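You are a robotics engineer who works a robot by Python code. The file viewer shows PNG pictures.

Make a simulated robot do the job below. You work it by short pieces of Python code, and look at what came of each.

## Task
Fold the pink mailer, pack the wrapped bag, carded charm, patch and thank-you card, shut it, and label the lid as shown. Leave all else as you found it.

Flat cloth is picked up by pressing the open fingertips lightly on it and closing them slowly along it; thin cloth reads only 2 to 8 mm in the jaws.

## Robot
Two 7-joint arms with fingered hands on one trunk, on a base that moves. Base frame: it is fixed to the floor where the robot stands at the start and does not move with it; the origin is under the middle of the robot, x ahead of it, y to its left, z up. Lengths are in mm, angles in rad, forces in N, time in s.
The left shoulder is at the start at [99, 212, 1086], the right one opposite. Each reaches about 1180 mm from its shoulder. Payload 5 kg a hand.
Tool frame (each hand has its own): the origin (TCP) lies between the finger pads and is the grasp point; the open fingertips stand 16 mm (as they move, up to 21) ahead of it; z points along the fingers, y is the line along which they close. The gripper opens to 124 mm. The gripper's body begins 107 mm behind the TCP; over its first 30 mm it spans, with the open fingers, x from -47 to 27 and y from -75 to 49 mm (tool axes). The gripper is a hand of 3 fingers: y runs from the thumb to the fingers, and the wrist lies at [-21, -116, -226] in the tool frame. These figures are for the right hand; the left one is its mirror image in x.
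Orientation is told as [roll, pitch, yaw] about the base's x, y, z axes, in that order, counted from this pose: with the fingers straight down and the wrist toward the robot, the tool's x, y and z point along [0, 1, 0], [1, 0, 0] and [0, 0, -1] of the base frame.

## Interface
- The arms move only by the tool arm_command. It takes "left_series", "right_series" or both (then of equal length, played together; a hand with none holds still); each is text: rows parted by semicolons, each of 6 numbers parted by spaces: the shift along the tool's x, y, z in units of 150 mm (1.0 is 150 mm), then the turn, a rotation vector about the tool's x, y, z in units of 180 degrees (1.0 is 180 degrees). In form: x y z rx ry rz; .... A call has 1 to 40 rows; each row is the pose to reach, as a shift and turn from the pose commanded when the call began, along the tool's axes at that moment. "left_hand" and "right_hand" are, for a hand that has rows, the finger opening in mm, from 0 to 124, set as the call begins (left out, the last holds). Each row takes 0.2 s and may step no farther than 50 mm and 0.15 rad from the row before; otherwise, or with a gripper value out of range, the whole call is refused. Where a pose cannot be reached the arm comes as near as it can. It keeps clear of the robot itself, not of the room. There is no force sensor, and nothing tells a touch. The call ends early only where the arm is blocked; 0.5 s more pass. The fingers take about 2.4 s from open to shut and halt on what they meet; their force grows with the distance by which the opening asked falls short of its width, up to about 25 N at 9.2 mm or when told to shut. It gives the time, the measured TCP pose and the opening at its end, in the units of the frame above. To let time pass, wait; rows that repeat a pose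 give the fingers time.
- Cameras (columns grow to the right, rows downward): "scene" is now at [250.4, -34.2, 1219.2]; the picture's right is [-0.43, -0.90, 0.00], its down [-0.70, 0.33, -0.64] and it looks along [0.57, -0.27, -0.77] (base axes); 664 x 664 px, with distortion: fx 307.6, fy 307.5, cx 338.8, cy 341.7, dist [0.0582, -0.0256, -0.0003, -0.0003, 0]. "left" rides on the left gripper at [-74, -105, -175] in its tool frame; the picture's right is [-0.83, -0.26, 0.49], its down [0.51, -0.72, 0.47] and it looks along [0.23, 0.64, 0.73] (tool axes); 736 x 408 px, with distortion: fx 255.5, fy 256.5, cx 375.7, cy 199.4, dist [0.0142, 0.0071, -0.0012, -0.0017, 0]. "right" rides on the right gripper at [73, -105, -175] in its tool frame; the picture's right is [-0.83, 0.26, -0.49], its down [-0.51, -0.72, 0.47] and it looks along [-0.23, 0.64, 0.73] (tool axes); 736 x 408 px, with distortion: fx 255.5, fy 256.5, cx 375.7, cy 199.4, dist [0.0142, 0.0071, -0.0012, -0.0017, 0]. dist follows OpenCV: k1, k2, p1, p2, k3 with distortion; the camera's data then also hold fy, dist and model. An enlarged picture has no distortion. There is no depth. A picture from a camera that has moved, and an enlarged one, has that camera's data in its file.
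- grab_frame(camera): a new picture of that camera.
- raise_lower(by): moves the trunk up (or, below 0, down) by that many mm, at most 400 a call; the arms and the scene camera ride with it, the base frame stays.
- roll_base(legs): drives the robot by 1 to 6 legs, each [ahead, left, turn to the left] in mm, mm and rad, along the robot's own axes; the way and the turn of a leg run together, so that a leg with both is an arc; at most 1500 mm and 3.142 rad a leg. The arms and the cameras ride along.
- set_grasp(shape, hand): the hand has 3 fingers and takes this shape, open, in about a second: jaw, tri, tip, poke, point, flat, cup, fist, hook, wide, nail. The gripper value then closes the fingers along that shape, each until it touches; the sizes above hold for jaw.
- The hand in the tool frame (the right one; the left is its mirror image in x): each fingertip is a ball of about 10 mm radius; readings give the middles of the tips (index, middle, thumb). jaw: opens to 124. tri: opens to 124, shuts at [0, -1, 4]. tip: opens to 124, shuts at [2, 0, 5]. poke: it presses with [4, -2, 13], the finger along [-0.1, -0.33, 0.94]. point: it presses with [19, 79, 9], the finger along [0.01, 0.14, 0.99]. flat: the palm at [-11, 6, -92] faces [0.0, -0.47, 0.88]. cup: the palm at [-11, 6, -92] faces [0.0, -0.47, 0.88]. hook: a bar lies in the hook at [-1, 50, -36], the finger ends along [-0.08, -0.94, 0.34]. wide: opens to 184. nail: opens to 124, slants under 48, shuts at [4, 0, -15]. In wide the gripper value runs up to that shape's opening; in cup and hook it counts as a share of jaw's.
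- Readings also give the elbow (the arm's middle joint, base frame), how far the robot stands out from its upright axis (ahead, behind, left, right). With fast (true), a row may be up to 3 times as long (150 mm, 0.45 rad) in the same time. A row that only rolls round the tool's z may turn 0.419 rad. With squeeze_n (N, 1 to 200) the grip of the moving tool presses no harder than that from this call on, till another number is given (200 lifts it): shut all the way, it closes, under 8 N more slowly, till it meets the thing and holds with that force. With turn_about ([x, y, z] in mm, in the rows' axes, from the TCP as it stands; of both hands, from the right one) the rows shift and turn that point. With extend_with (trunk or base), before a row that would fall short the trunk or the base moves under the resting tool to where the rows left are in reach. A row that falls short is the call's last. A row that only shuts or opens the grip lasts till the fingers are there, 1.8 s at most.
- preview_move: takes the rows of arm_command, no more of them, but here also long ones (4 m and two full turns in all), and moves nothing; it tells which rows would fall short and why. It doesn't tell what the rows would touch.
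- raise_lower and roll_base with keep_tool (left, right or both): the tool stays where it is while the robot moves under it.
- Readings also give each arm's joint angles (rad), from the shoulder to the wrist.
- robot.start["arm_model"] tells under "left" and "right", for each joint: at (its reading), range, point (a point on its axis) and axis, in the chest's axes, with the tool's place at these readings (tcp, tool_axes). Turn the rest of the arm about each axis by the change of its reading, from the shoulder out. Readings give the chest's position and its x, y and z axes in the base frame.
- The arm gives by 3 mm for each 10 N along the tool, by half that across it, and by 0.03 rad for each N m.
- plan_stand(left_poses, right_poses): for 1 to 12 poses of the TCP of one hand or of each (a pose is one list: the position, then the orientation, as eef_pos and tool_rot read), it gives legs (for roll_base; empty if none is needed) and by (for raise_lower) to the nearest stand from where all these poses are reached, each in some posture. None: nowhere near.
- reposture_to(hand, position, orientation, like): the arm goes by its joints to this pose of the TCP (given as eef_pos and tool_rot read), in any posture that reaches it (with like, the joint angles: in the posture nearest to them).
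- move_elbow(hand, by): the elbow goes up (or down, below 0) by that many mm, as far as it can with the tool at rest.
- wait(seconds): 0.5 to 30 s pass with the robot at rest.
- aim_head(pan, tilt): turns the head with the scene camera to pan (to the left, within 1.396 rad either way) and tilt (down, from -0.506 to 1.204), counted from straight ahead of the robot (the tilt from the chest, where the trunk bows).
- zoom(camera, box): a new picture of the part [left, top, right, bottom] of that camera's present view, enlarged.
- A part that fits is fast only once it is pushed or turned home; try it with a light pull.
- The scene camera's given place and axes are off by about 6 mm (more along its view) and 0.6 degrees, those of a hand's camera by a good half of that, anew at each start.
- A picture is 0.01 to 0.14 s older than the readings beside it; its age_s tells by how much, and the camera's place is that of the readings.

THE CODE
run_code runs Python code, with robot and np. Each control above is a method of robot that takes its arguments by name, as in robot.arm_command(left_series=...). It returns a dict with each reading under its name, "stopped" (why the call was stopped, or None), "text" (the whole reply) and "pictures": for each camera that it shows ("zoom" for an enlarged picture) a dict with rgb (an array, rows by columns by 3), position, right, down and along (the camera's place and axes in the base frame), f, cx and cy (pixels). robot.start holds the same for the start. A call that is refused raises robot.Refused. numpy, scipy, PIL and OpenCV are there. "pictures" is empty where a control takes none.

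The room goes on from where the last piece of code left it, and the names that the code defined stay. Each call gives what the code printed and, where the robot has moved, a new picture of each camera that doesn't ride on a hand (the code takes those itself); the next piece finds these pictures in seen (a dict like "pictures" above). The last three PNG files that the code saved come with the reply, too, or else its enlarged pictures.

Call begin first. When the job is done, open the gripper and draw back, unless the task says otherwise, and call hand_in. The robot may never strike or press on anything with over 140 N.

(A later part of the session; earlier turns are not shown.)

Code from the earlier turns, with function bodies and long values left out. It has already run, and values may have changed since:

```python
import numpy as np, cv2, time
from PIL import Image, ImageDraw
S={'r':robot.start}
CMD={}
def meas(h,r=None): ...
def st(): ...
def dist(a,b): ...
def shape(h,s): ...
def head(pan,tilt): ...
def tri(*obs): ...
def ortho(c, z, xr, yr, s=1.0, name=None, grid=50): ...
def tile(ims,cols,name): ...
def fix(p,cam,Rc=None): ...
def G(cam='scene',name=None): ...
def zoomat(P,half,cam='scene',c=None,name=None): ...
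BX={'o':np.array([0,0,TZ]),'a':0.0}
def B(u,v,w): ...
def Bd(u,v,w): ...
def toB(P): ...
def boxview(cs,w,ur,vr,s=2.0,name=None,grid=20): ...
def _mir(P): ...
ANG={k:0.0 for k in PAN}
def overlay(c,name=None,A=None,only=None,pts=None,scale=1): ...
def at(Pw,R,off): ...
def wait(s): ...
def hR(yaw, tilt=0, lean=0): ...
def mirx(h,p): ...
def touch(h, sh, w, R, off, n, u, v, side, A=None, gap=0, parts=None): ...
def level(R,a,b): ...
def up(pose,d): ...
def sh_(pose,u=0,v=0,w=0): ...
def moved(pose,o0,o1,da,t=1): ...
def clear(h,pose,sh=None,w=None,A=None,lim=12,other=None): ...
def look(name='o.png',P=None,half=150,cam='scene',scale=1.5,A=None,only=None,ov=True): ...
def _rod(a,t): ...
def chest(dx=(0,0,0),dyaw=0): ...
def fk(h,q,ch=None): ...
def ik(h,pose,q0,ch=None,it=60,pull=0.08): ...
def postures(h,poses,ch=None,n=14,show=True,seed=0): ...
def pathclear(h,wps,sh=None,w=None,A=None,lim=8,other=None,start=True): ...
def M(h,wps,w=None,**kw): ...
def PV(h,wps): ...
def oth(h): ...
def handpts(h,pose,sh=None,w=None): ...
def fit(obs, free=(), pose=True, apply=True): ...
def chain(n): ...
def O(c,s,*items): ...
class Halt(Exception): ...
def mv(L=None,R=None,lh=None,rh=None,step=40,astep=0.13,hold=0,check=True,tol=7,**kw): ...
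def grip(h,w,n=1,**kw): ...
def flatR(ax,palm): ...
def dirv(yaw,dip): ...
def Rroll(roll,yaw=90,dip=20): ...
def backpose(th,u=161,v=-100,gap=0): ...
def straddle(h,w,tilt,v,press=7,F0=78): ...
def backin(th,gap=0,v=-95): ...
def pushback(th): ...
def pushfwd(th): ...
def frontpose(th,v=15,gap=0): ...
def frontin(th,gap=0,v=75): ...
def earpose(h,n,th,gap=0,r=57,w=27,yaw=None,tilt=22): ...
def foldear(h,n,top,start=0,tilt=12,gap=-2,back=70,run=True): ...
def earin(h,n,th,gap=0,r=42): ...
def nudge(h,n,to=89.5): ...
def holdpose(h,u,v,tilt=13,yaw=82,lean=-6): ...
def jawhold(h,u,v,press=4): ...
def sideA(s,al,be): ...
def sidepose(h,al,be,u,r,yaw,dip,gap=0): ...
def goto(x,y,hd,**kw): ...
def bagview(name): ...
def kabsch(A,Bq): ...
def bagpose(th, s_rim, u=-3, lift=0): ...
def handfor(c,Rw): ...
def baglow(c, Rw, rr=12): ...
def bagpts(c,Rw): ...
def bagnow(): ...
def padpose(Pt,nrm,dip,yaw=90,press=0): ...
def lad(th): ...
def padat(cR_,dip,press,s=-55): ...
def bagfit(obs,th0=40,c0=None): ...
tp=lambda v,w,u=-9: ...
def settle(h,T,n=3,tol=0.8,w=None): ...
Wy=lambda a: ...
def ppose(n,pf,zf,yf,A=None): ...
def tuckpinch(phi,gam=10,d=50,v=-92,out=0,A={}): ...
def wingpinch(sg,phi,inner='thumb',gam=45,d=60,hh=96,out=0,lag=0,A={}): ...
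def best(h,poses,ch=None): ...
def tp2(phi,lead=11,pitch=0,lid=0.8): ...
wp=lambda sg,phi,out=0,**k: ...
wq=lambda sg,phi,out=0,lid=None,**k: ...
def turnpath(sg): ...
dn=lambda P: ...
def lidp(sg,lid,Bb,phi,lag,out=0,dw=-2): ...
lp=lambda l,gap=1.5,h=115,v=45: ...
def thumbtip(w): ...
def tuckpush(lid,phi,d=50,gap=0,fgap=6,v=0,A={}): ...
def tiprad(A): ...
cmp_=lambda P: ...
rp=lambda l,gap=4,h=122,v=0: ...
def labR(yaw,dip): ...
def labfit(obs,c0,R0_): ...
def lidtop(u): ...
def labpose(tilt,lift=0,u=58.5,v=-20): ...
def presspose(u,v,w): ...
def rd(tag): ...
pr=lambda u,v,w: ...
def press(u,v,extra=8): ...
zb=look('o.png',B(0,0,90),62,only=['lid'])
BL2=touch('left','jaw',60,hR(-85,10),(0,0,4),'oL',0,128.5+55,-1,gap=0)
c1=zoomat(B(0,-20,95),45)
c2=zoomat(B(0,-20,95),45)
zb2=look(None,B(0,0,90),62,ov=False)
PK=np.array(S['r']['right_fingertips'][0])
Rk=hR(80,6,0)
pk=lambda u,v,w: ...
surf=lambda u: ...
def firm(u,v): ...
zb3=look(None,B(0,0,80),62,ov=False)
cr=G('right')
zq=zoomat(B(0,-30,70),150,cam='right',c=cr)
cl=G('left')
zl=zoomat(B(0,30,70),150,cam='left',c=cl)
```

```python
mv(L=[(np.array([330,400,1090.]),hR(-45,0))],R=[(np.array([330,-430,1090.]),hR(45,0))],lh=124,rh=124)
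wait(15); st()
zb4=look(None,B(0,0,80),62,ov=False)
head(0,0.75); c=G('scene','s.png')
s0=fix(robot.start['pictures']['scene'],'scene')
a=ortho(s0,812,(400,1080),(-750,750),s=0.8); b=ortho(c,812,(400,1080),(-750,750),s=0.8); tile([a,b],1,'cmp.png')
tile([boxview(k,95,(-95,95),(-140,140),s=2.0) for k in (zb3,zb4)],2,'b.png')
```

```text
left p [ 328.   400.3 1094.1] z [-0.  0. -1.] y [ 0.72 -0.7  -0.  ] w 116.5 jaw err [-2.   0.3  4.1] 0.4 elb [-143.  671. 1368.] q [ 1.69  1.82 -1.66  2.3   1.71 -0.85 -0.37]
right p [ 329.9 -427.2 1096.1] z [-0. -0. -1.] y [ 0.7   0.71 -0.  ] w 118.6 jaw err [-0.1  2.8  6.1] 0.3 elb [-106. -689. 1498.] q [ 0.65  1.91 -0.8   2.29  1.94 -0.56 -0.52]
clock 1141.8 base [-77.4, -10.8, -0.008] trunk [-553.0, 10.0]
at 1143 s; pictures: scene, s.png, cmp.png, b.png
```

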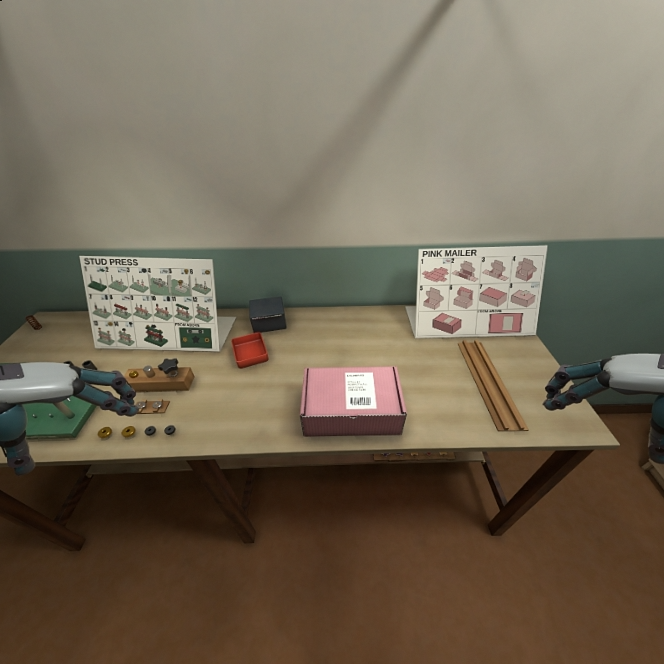

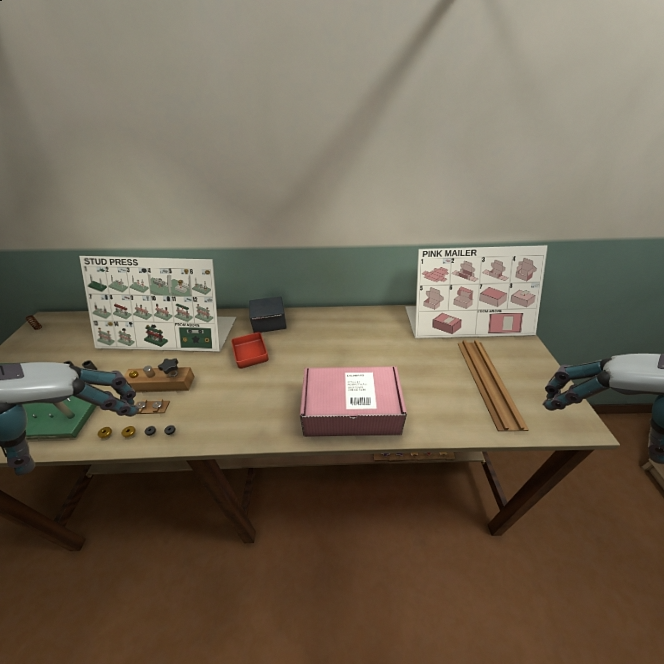

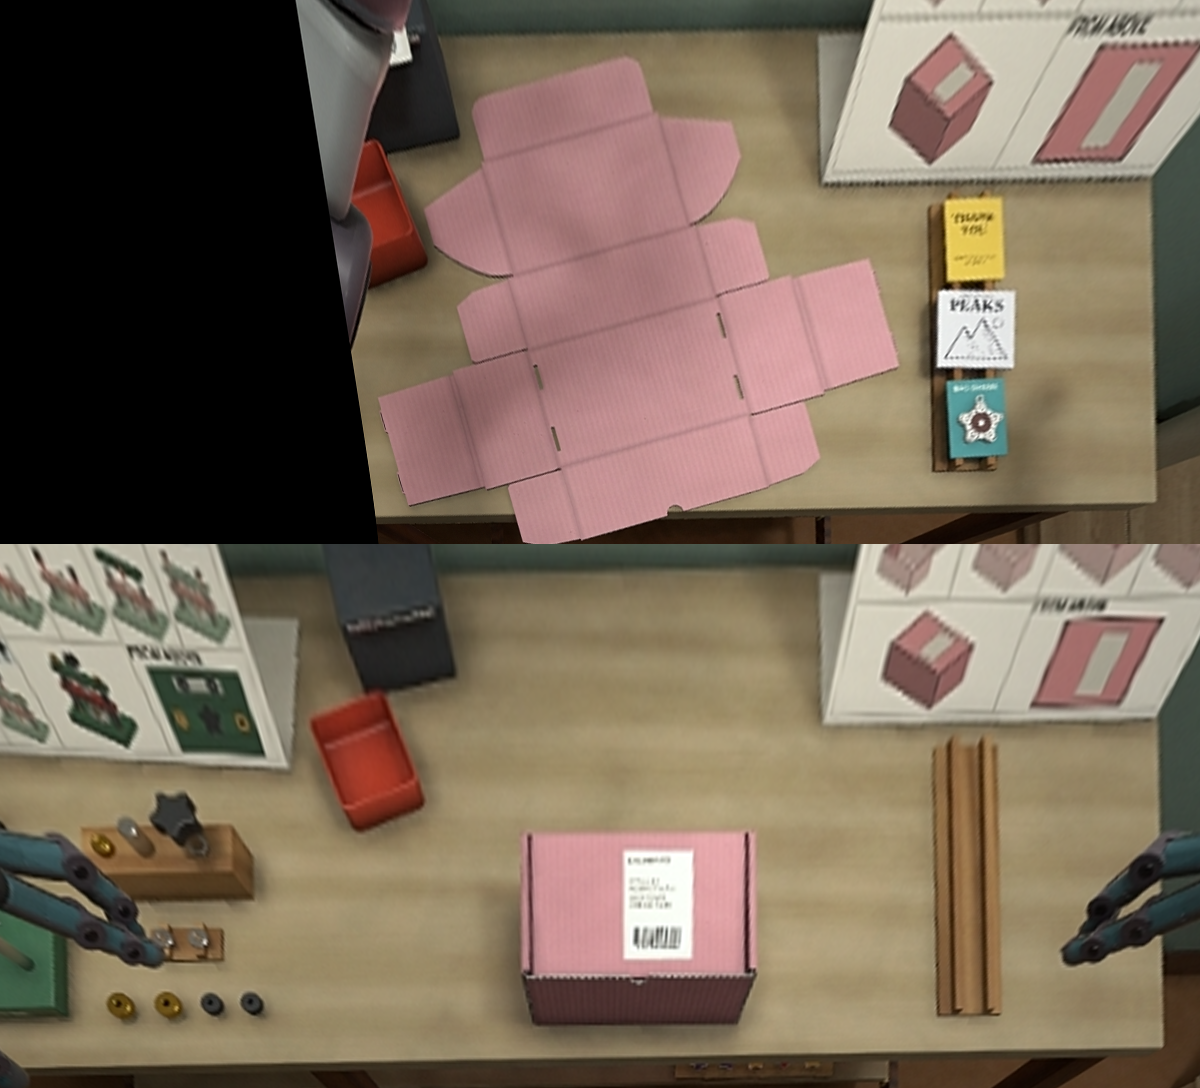

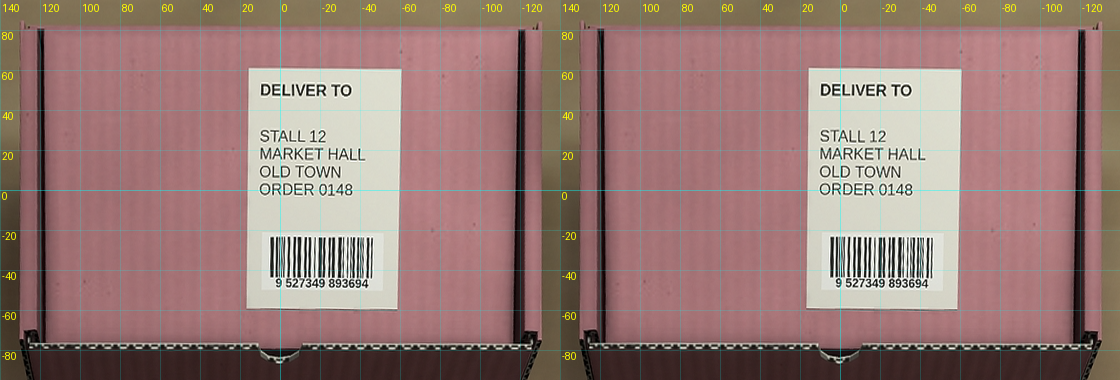

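Request:
hand_in()

```text
Handed in.
```

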